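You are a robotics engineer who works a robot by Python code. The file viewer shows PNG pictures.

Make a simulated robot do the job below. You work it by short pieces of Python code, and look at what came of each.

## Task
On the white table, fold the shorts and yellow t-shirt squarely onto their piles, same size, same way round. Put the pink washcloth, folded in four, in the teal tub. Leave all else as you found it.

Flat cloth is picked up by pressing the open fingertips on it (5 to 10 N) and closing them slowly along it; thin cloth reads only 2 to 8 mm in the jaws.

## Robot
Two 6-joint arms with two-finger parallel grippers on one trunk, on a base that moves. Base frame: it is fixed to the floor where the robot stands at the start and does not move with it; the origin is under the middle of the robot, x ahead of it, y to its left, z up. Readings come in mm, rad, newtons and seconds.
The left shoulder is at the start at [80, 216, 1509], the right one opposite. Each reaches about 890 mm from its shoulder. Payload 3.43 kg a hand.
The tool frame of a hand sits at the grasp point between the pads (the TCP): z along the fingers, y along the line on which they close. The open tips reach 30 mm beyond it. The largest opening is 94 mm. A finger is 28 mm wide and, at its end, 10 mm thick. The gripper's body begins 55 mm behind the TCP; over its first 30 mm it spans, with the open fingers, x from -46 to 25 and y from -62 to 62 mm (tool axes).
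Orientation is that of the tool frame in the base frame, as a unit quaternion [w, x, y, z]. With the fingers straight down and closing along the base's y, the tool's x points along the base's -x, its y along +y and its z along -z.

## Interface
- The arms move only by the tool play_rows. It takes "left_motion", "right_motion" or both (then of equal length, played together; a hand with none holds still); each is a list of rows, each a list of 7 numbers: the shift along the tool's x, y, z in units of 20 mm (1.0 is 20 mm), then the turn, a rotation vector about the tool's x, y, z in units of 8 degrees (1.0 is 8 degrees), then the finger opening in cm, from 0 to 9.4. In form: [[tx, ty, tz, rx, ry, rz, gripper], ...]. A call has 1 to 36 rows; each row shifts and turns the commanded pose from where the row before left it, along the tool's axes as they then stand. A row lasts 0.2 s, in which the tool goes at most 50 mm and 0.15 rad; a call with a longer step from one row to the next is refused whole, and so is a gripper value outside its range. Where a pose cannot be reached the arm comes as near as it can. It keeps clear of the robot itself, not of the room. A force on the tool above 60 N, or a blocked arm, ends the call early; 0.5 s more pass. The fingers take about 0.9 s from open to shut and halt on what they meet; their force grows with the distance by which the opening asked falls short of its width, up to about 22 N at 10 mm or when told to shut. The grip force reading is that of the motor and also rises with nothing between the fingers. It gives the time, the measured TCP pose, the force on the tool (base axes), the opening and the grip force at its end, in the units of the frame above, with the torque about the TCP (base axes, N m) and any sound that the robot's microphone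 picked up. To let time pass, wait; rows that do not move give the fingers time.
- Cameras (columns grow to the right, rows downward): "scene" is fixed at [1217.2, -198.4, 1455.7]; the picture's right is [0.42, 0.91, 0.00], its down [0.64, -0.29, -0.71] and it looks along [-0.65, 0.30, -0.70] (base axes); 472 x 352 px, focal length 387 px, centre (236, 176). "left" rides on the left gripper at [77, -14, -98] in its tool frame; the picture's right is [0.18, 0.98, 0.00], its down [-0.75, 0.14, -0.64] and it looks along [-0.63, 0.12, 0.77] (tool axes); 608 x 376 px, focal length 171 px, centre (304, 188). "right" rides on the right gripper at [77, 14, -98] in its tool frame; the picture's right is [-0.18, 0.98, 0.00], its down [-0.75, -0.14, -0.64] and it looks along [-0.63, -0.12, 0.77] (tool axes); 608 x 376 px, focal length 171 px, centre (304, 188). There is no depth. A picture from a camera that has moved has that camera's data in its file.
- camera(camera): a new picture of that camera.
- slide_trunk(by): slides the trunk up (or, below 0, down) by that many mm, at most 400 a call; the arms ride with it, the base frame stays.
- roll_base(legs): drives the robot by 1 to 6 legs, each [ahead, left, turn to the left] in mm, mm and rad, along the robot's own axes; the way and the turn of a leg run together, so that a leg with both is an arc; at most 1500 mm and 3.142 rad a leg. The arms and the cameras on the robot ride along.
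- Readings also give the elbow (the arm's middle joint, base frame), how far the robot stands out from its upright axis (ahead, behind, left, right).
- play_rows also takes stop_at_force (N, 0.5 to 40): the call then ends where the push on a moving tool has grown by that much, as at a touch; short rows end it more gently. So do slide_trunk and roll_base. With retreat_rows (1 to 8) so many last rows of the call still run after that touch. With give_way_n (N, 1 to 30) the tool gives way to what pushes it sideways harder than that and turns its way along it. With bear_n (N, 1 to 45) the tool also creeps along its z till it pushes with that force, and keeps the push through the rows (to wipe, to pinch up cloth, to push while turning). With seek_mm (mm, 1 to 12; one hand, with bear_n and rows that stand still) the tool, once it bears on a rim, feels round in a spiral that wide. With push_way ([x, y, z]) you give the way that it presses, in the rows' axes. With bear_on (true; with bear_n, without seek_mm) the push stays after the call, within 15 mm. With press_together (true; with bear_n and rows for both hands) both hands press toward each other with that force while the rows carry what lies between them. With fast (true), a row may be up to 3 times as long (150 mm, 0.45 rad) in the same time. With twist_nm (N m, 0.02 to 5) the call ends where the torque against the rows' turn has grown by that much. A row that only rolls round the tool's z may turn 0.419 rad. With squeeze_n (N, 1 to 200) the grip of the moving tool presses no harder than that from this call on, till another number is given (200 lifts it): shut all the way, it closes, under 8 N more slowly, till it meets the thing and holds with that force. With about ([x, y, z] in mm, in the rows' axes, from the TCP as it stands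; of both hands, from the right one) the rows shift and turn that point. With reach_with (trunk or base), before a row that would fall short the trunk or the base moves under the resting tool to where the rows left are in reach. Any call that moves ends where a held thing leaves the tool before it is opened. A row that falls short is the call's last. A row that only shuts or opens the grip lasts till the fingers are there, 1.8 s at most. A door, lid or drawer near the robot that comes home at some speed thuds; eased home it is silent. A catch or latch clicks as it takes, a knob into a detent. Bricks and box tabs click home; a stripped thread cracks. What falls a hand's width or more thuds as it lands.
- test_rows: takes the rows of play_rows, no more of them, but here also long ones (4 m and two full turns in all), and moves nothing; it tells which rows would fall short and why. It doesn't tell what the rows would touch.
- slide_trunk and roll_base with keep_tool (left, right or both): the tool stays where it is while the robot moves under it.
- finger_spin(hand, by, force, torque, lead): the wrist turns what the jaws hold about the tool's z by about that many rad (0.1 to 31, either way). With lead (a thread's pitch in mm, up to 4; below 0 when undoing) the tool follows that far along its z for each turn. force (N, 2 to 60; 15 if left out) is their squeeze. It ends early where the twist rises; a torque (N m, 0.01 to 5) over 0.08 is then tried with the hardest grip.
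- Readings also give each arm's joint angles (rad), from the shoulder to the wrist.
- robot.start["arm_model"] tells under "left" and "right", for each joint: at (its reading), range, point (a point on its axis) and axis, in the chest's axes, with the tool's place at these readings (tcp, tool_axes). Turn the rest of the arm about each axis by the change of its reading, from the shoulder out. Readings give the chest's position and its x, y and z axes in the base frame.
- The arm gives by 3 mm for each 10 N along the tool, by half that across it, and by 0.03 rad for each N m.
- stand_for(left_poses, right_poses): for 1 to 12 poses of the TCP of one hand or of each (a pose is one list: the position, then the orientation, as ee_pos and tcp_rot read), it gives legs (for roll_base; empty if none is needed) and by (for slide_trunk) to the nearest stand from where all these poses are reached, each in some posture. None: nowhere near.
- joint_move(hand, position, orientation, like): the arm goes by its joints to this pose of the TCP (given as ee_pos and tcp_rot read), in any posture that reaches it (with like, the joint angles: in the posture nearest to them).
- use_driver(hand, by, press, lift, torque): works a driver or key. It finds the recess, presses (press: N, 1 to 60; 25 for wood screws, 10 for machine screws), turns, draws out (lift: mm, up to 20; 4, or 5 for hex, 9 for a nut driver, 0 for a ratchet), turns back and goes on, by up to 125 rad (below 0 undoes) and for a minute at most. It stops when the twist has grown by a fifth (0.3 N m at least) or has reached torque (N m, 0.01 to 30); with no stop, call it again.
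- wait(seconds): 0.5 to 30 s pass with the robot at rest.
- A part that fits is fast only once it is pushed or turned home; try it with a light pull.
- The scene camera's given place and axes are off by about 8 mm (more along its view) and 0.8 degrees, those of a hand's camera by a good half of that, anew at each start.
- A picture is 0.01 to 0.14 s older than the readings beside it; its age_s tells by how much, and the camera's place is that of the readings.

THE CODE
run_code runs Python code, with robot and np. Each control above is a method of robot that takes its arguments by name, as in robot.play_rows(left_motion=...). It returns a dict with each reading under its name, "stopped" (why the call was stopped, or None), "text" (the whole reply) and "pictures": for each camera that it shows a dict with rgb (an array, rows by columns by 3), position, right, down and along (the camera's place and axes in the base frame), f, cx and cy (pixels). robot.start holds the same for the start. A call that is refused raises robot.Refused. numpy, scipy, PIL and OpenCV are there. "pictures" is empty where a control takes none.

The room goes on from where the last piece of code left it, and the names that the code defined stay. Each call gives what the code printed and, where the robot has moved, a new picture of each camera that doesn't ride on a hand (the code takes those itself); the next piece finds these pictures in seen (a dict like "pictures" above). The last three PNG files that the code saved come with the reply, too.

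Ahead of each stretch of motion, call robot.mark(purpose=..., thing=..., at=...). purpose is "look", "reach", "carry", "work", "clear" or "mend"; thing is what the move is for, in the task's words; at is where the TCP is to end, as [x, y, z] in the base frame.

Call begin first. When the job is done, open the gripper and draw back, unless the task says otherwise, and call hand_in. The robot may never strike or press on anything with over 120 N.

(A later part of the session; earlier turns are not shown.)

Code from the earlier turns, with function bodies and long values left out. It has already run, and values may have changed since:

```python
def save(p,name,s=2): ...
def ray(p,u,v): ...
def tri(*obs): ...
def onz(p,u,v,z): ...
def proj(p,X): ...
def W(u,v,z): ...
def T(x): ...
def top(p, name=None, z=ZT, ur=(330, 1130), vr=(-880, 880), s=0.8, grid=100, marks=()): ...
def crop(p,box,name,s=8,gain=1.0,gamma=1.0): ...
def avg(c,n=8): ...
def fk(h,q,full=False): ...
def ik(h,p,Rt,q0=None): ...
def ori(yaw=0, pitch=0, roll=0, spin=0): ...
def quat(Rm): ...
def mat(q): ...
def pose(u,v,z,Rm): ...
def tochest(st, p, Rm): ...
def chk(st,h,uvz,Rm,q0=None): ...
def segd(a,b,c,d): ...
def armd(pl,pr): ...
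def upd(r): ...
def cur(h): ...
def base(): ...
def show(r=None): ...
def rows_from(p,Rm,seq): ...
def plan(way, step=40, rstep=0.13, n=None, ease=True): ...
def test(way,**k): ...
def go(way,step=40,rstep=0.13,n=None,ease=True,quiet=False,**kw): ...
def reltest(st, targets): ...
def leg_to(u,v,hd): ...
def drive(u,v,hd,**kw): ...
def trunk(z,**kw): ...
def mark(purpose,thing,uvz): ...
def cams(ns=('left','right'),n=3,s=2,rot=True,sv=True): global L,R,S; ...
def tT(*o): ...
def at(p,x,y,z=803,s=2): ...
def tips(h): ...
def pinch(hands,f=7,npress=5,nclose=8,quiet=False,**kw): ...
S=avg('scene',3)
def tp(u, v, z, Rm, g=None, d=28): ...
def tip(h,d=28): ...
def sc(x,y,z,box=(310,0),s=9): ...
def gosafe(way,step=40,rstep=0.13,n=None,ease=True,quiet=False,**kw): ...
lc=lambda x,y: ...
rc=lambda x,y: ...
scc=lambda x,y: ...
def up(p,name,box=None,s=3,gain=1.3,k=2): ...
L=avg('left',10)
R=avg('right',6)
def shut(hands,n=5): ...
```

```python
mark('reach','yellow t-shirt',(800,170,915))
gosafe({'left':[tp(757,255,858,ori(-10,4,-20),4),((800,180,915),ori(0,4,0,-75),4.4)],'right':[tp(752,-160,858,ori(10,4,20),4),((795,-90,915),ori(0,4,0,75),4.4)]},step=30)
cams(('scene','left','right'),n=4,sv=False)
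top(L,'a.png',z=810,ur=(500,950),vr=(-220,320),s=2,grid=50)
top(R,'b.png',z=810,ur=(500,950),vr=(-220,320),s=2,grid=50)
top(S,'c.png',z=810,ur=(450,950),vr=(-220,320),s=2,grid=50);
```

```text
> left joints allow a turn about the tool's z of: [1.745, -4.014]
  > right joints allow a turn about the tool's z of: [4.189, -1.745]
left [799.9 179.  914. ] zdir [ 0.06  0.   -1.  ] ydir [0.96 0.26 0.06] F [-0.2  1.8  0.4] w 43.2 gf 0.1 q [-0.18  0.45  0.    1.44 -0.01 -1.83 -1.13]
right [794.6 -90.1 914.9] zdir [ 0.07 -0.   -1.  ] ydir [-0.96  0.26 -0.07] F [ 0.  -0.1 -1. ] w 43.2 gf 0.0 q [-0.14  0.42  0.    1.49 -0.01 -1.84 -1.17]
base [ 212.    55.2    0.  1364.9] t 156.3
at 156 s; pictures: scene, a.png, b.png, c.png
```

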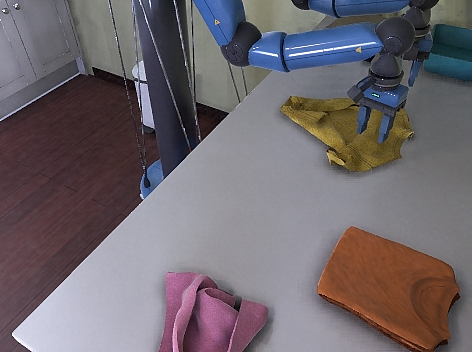

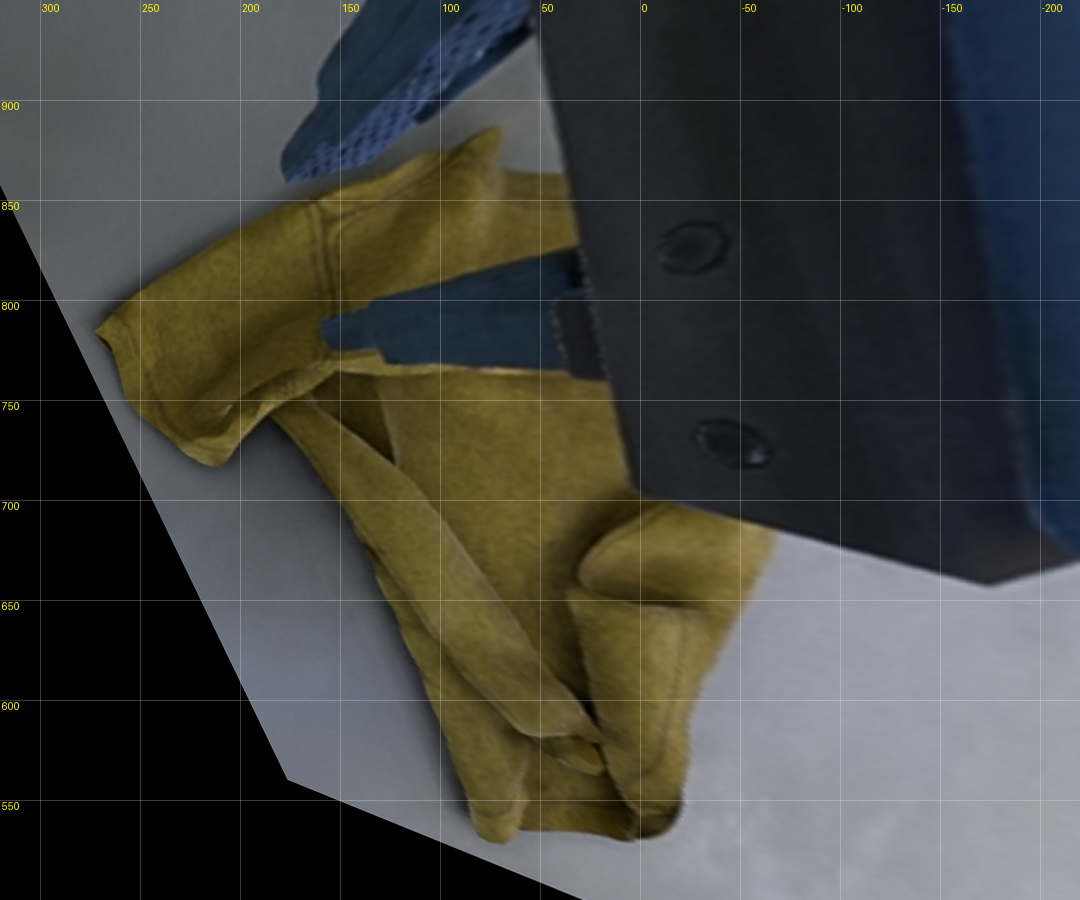

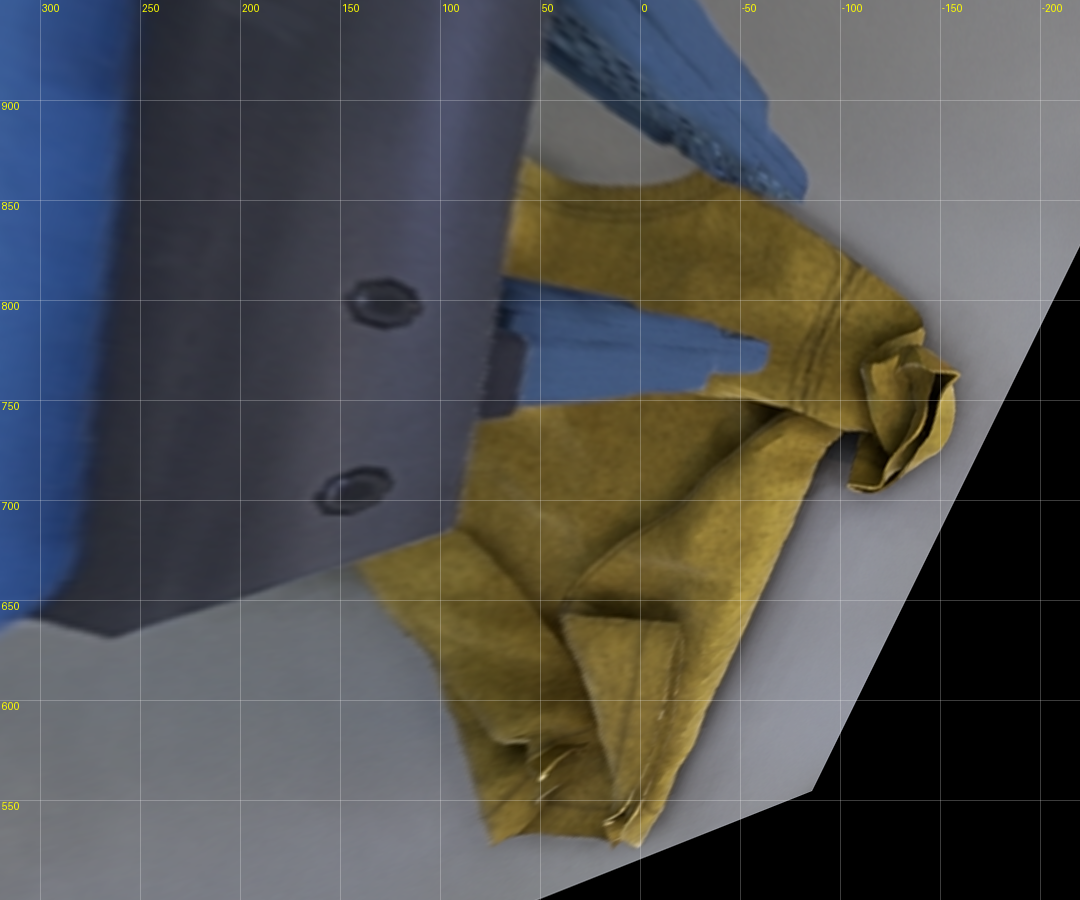

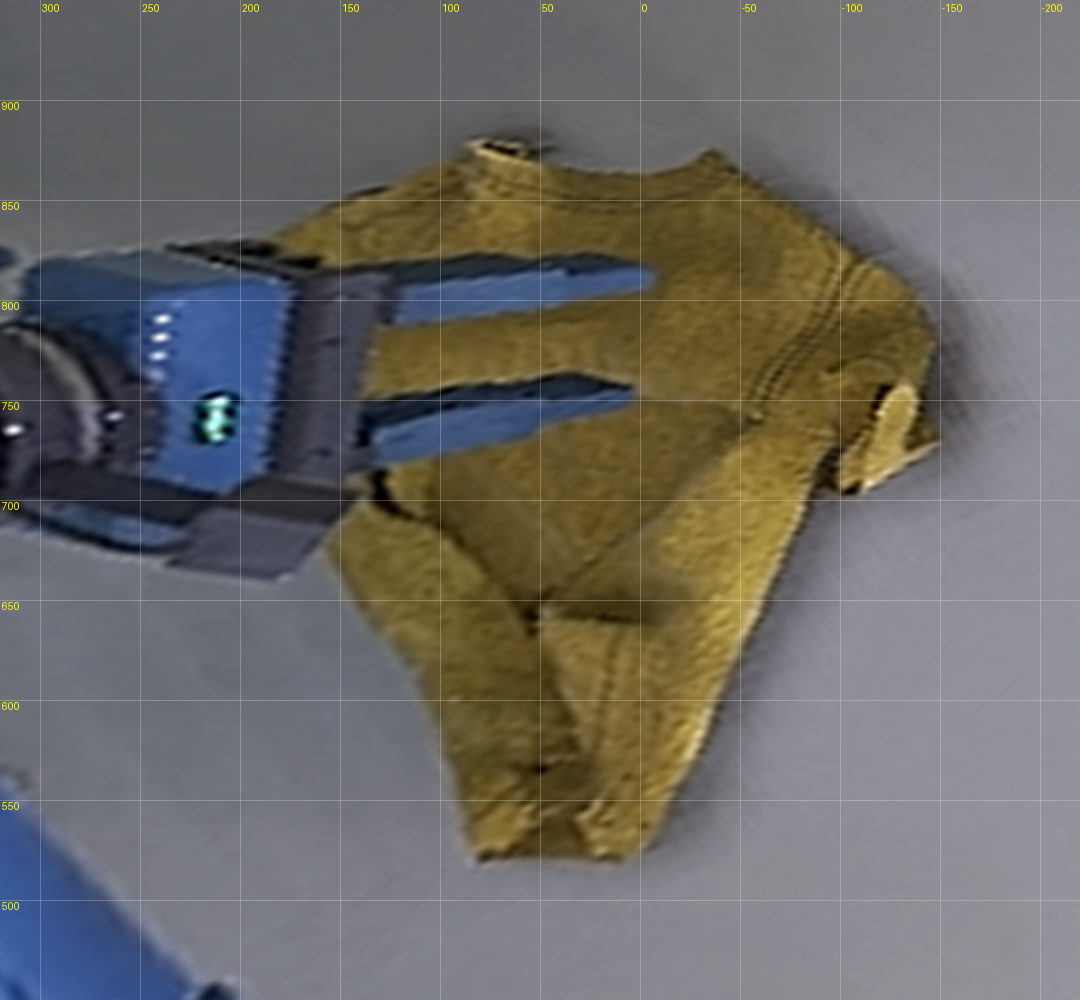

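```python
mark('reach','yellow t-shirt',(832,28,833))
gosafe({'left':[((842,146,870),ori(-74),4.4),((846,143,838),ori(-73),4.4)],'right':[((816,-88,870),ori(60),4.4),((819,-88,838),ori(57),4.4)]},step=25,quiet=True)
pinch(['left','right'],f=6,npress=3,nclose=7)
cams(('left','right'),n=2)
```

```text
> left joints allow a turn about the tool's z of: [1.92, -4.014]
  > right joints allow a turn about the tool's z of: [3.84, -2.094]
left [846.3 143.5 831.4] zdir [ 0.  0. -1.] ydir [0.96 0.3  0.  ] F [1.  1.5 5.7] w 6.4 gf 2.4 q [-0.23  0.69  0.    0.77 -0.   -1.46 -1.04]
right [818.6 -87.9 831.8] zdir [-0.  0. -1.] ydir [-0.84  0.55  0.  ] F [-2.1 -0.8  7.5] w 3.6 gf 22.0 q [-0.13  0.53  0.    1.04  0.   -1.58 -0.86]
base [ 210.    55.3    0.  1364.9] t 171.6
at 172 s; pictures: scene, left.png, right.png
```

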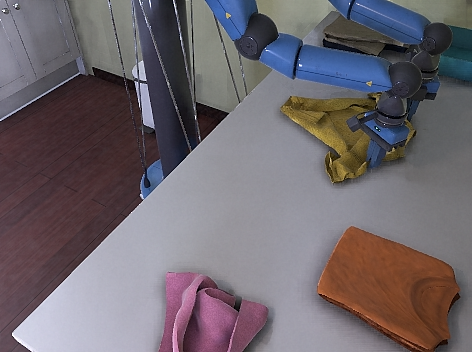

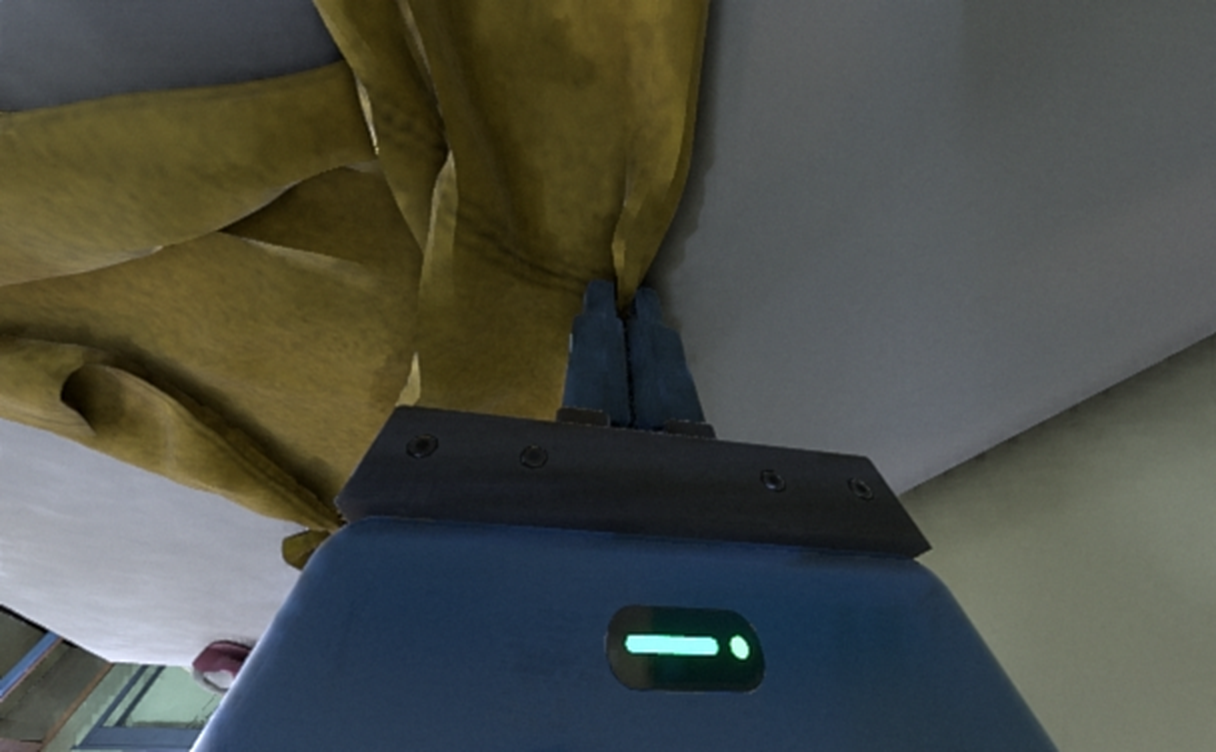

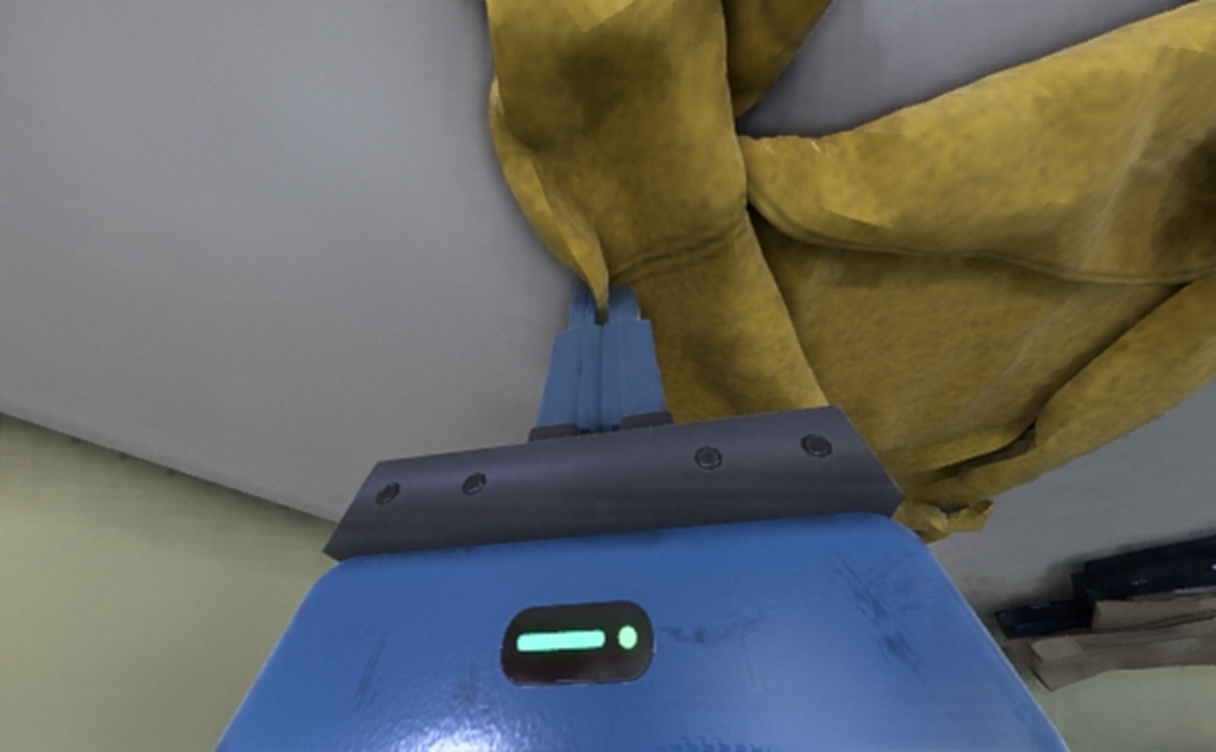

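```python
mark('work','yellow t-shirt',(690,30,1300))
w={'left':[tp(835,146,880,ori(0,8,0,-76)),tp(770,150,1020,ori(0,32,0,-80)),tp(730,150,1130,ori(0,52,0,-82))],'right':[tp(815,-88,880,ori(0,8,0,62)),tp(765,-87,1020,ori(0,32,0,75)),tp(730,-87,1130,ori(0,52,0,82))]}
gosafe(w,step=30,quiet=True)
trunk(1505)
upd(robot.wait(seconds=1))
cams(('scene','left','right'),n=2)
```

```text
left [ 707.4  150.6 1283. ] zdir [ 0.79 -0.   -0.62] ydir [0.61 0.14 0.78] F [-1.   1.9 -1.2] w 3.2 gf 21.6 q [-0.44  0.15  0.    2.47 -0.35 -1.75 -1.22]
right [ 708.2  -87.5 1283.1] zdir [ 0.79 -0.   -0.62] ydir [-0.61  0.14 -0.78] F [ 0.7 -1.  -2.3] w 3.6 gf 22.1 q [-0.28  0.12  0.    2.52 -0.23 -1.75 -1.29]
base [ 211.7   55.3    0.  1505.1] t 177.2
at 179 s; pictures: scene, scene.png, left.png, right.png
```

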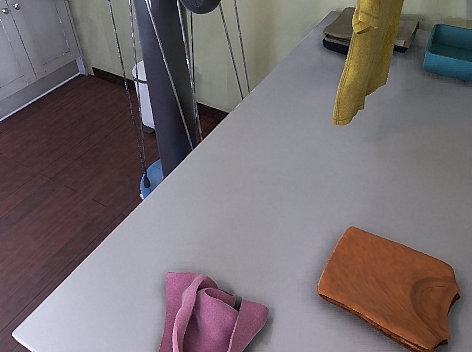

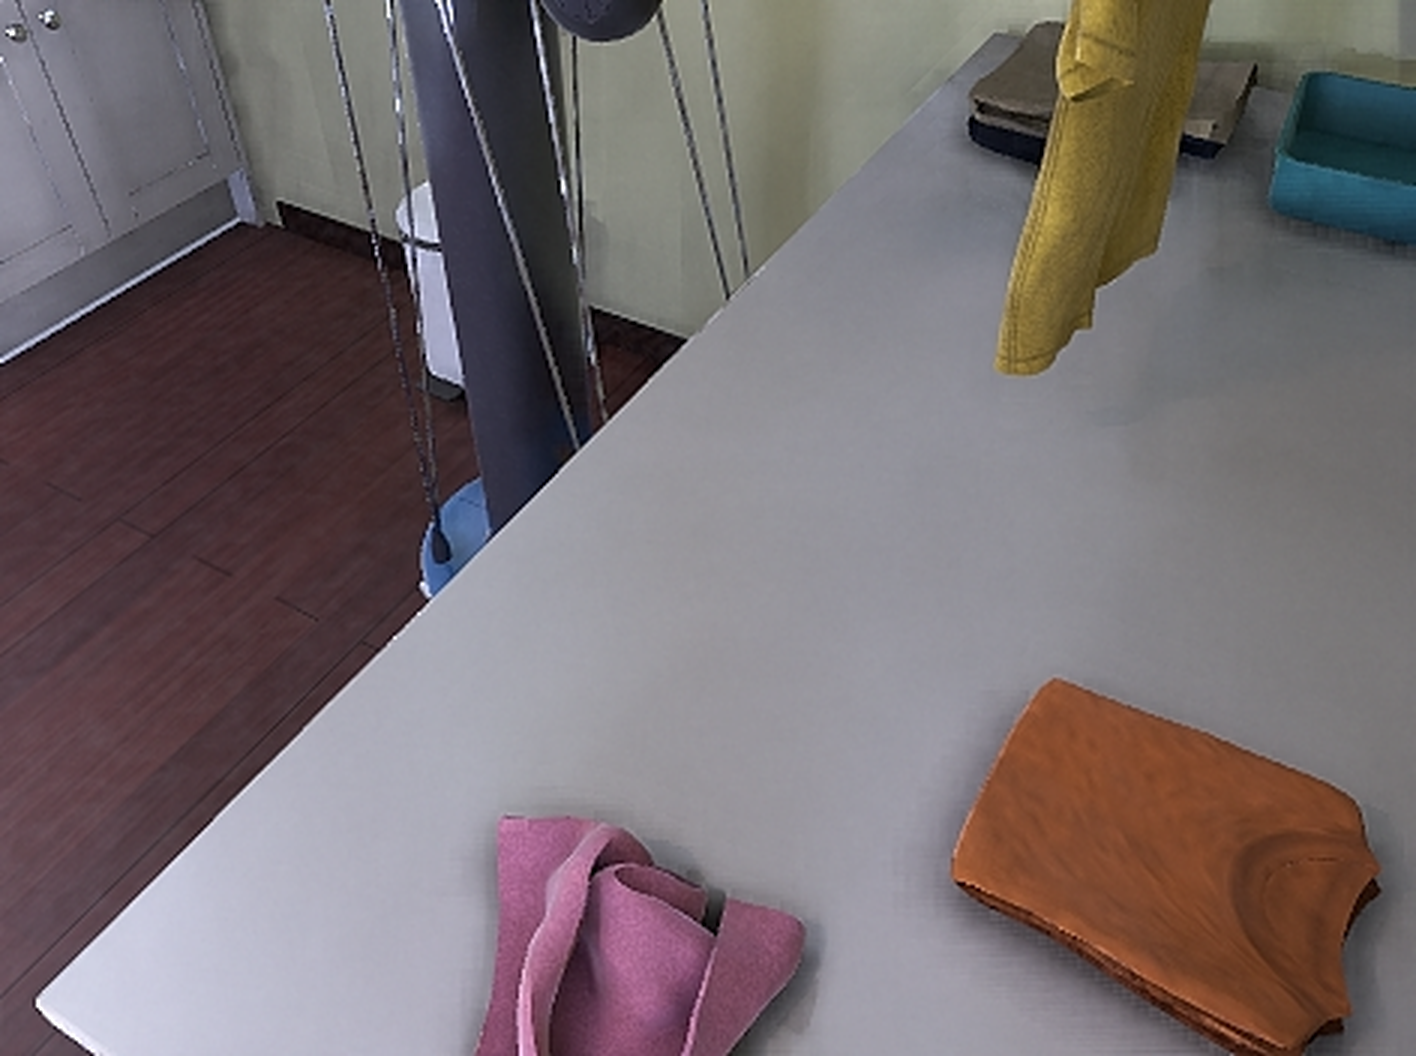

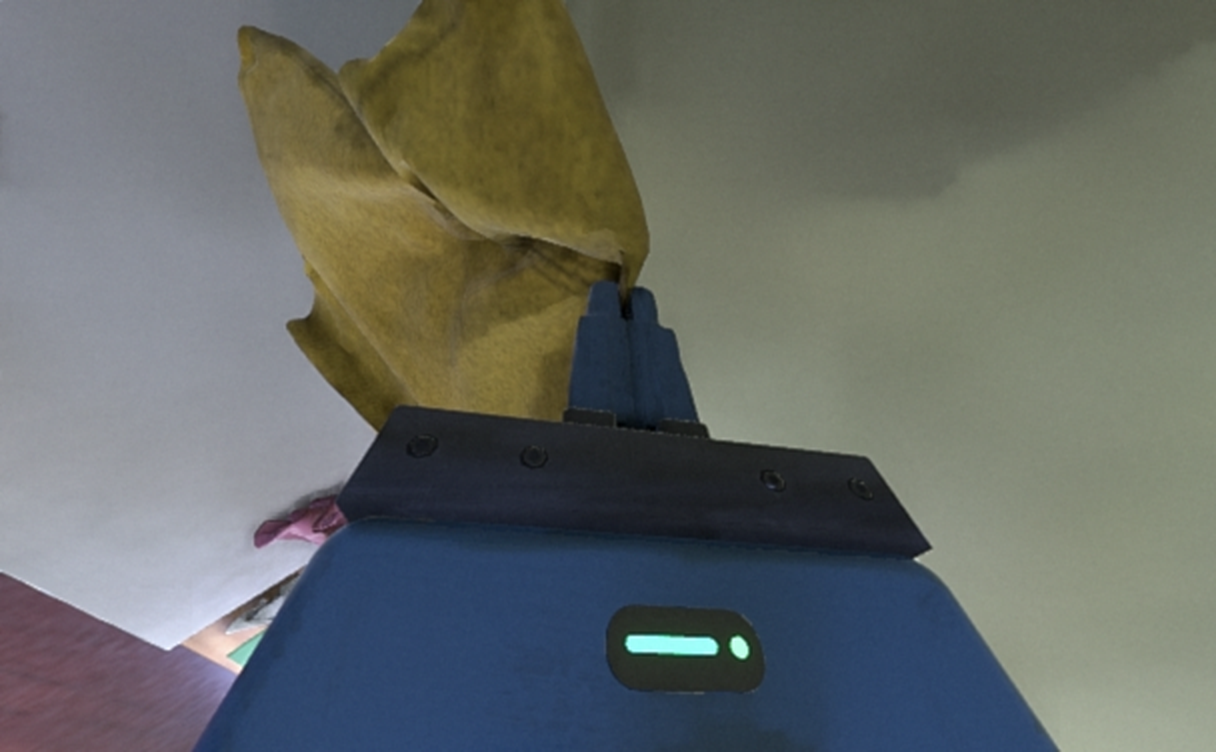

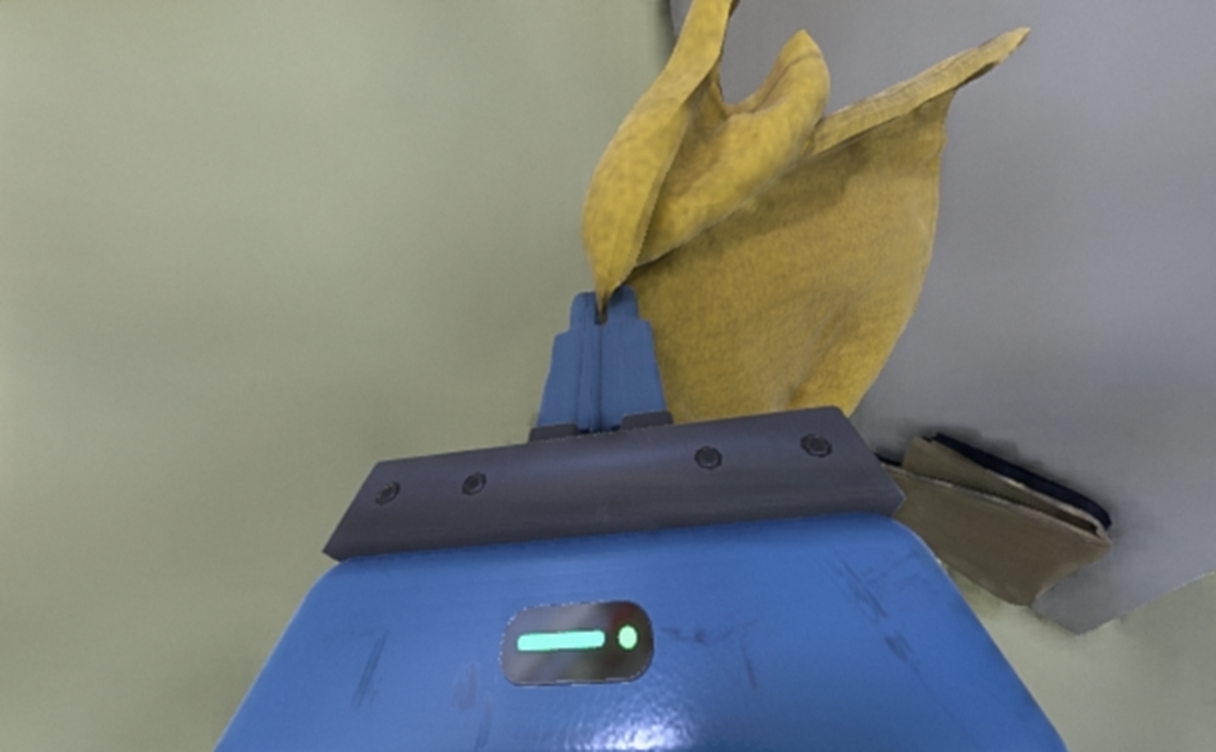

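```python
print('hem R',tT((S,1000/3,368/3),(R,1027/2,15)),'cabinet',T(onz(S,80,75,0)).round(),T(onz(S,0,120,0)).round())
for st,x,z,p in [((-130,50,0,1505),350,1000,15),((-130,50,0,1365),350,860,8),((215,50,0,1365),850,815,0),((215,50,0,1365),860,815,0)]:
    print(reltest(st,{'left':[tp(x,168,z,ori(0,p,0,-78))[:2]],'right':[tp(x,-68,z,ori(0,p,0,78))[:2]]}))
```

```text
hem R (array([702.2, -98.3, 893.9]), [0.2, 0.2]) cabinet [-1374.   766.     0.] [-1401.   117.     0.]
every row is in reach
every row is in reach
every row is in reach
every row is in reach
at 179 s; pictures: scene
```

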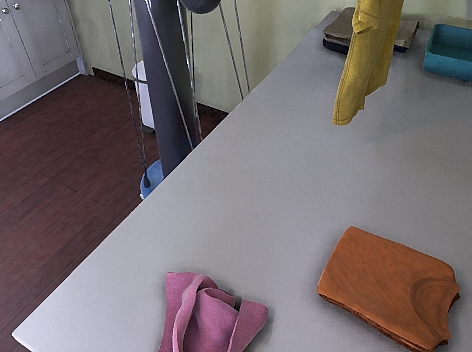

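```python
mark('work','yellow t-shirt',(850,50,845))
drive(-130,50,0)
gosafe({'left':[tp(352,168,1000,ori(0,8,0,-78))],'right':[tp(352,-68,1000,ori(0,8,0,78))]},quiet=True)
trunk(1360)
drive(215,50,0)
cams(('scene',),n=2)
```

```text
left [ 357.6  148.1 1284.4] zdir [ 0.79  0.01 -0.62] ydir [0.61 0.15 0.78] F [-0.3  1.3 -1.3] w 3.2 gf 22.1 q [-0.44  0.16  0.    2.47 -0.35 -1.76 -1.22]
right [ 360.3  -90.  1284.5] zdir [ 0.79  0.   -0.62] ydir [-0.61  0.14 -0.78] F [ 1.5 -0.3 -1.2] w 3.6 gf 22.1 q [-0.28  0.12  0.    2.52 -0.23 -1.75 -1.29]
base [-1.3770e+02  4.8000e+01  6.0000e-01  1.5051e+03] t 181.6
left [349.7 167.5 883.4] zdir [ 0.14 -0.   -0.99] ydir [0.97 0.21 0.14] F [2.5 1.1 0.1] w 3.2 gf 22.1 q [-0.26  0.12  0.    1.82 -0.03 -1.8  -1.12]
right [349.7 -68.3 883. ] zdir [ 0.14 -0.   -0.99] ydir [-0.97  0.2  -0.14] F [-0.4  0.7 -0.6] w 3.6 gf 21.7 q [-0.25  0.11  0.    1.83 -0.04 -1.81 -1.12]
base [-1.3560e+02  4.7700e+01  6.0000e-01  1.3604e+03] t 186.5
left [699.9 162.4 882.7] zdir [ 0.14 -0.   -0.99] ydir [0.97 0.19 0.14] F [1.  0.5 2.2] w 3.2 gf 21.9 q [-0.26  0.12  0.    1.82 -0.03 -1.8  -1.13]
right [696.4 -74.2 883. ] zdir [ 0.14 -0.01 -0.99] ydir [-0.97  0.22 -0.14] F [ 0.2 -1.  -1.3] w 3.6 gf 21.8 q [-0.25  0.11  0.    1.83 -0.04 -1.81 -1.12]
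base [ 2.1260e+02  4.8900e+01 -3.0000e-01  1.3604e+03] t 190.4
at 191 s; pictures: scene, scene.png
```

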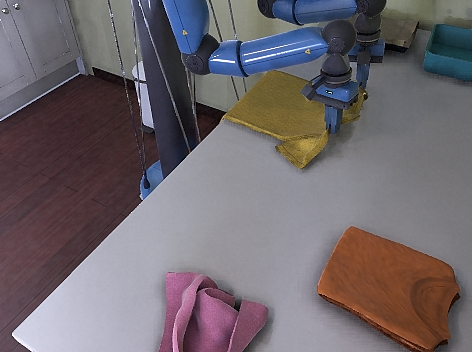

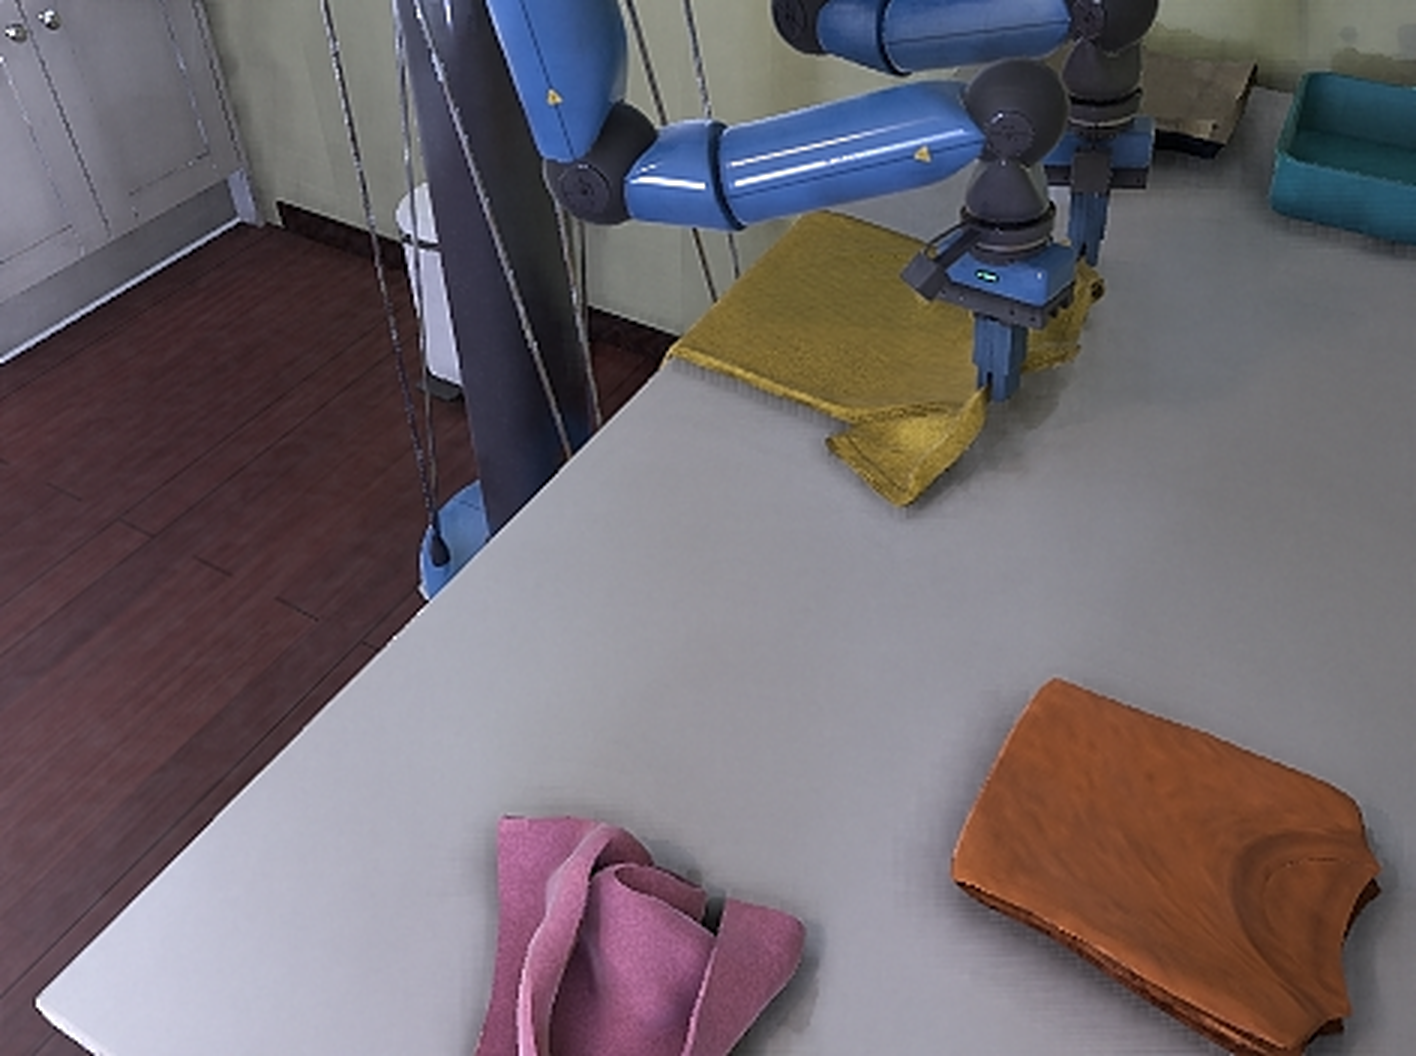

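```python
gosafe({'left':[tp(790,165,845,ori(0,2,0,-76)),tp(842,166,816,ori(0,-4,0,-74))],'right':[tp(790,-72,845,ori(0,2,0,74)),tp(842,-72,816,ori(0,-4,0,72))]},step=25)
cams(('scene','left','right'),n=2)
```

```text
> left joints allow a turn about the tool's z of: [1.745, -4.014]
  > right joints allow a turn about the tool's z of: [4.014, -1.92]
left [845.3 166.3 843.1] zdir [-0.07  0.   -1.  ] ydir [ 0.96  0.27 -0.06] F [-0.4  2.7  1.9] w 3.2 gf 22.4 q [-0.17  0.68  0.    0.84  0.01 -1.58 -1.12]
right [845.2 -71.7 843.5] zdir [-0.07  0.   -1.  ] ydir [-0.95  0.3   0.07] F [-0.6  1.   0.1] w 3.6 gf 21.9 q [-0.17  0.69  0.    0.82  0.01 -1.58 -1.09]
base [ 2.1470e+02  4.8900e+01 -3.0000e-01  1.3604e+03] t 193.5
at 194 s; pictures: scene, scene.png, left.png, right.png
```

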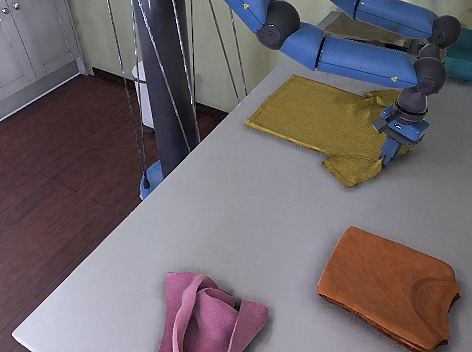

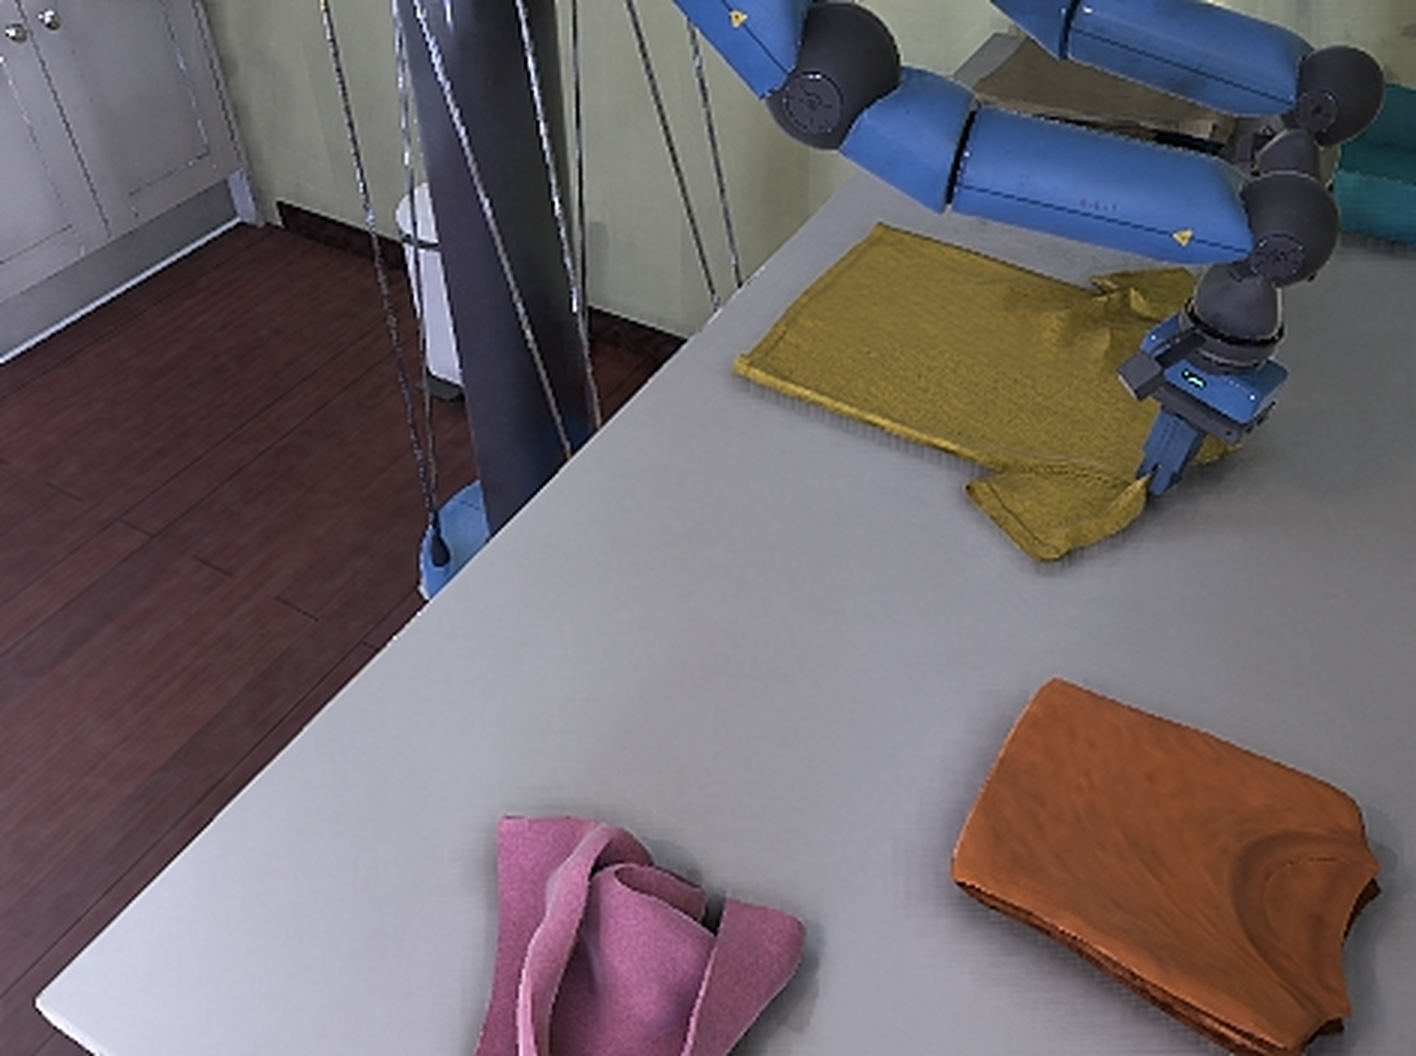

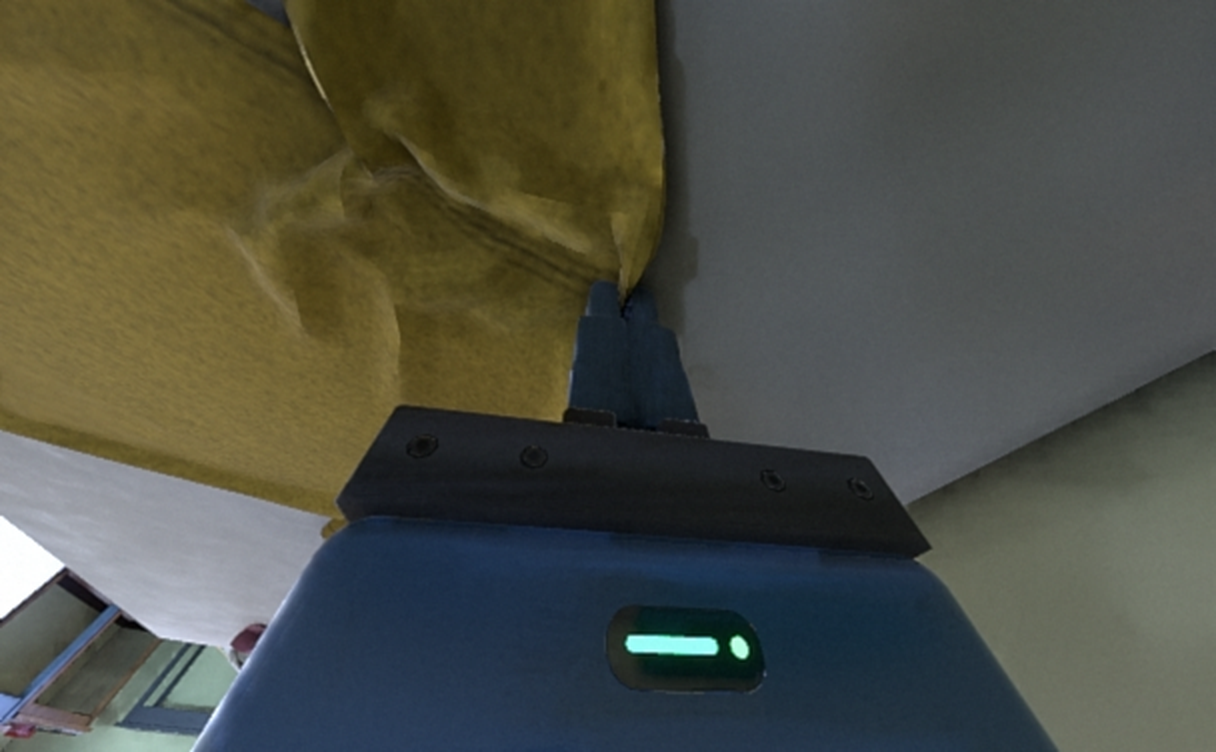

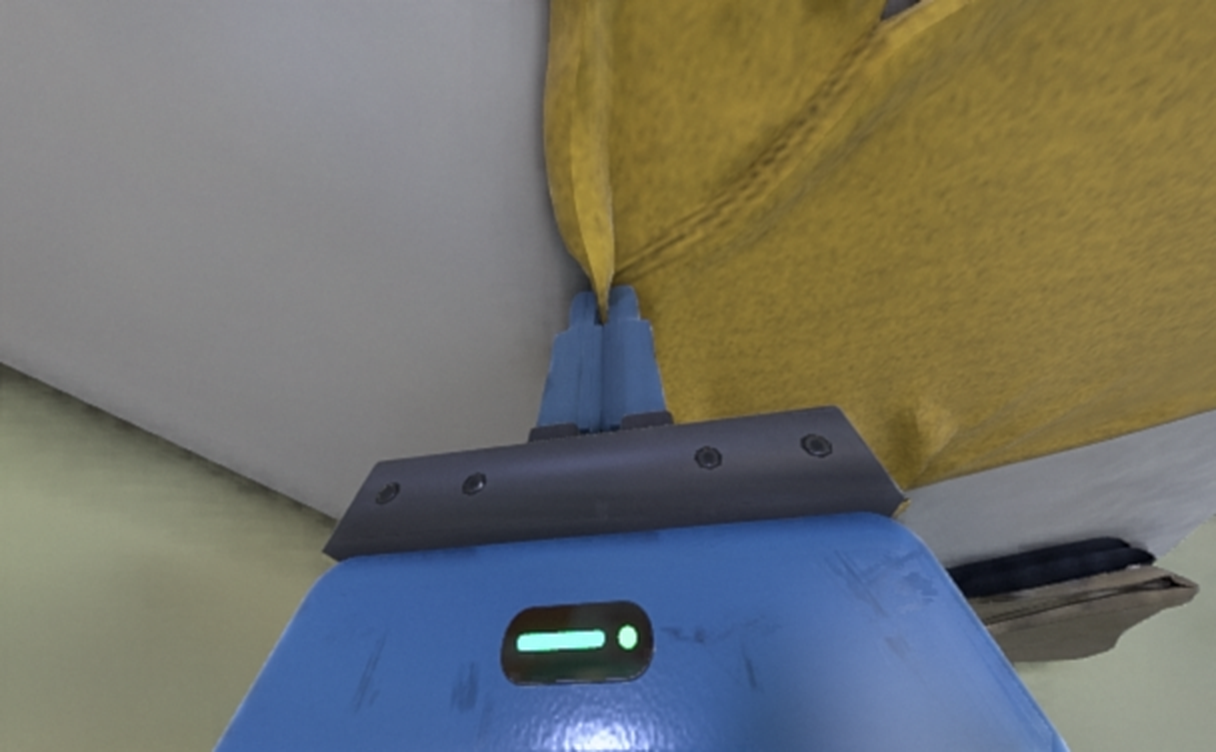

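```python
mark('clear','yellow t-shirt',(760,120,915))
gosafe({'left':[tp(846,166,818,ori(0,-4,0,-74),2.4),tp(850,167,822,ori(0,-4,0,-74),3.0)],'right':[tp(846,-72,818,ori(0,-4,0,72),2.4),tp(850,-73,822,ori(0,-4,0,72),3.0)]},n=4,ease=False,quiet=True)
gosafe({'left':[tp(856,170,855,ori(0,2,0,-70),3.5),((700,300,915),ori(0,8,0,-20),4.2)],'right':[tp(856,-76,855,ori(0,2,0,68),3.5),((810,60,930),ori(0,8,0,20),4.2)]},step=32)
cams(('scene','left','right'),n=5,sv=False)
top(L,'a.png',z=804,ur=(430,930),vr=(-220,320),s=2,grid=50)
top(R,'b.png',z=804,ur=(430,930),vr=(-220,320),s=2,grid=50)
top(S,'c.png',z=804,ur=(430,930),vr=(-220,320),s=2,grid=50);
```

```text
> left joints allow a turn about the tool's z of: [2.443, -3.316]
  > right joints allow a turn about the tool's z of: [2.793, -2.967]
left [700.5 299.5 915.7] zdir [ 0.14  0.   -0.99] ydir [0.34 0.94 0.05] F [ 1.4 -0.3  1.3] w 41.6 gf 0.0 q [ 0.1   0.12  0.    1.93  0.01 -1.91 -0.44]
right [809.3  59.8 929.9] zdir [ 0.14 -0.   -0.99] ydir [-0.34  0.94 -0.05] F [ 0.5  0.6 -0.8] w 40.0 gf 0.0 q [-0.44  0.56  0.    1.32 -0.06 -1.75  0.08]
base [ 2.1470e+02  4.8600e+01 -3.0000e-01  1.3604e+03] t 197.4
at 197 s; pictures: scene, a.png, b.png, c.png
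```

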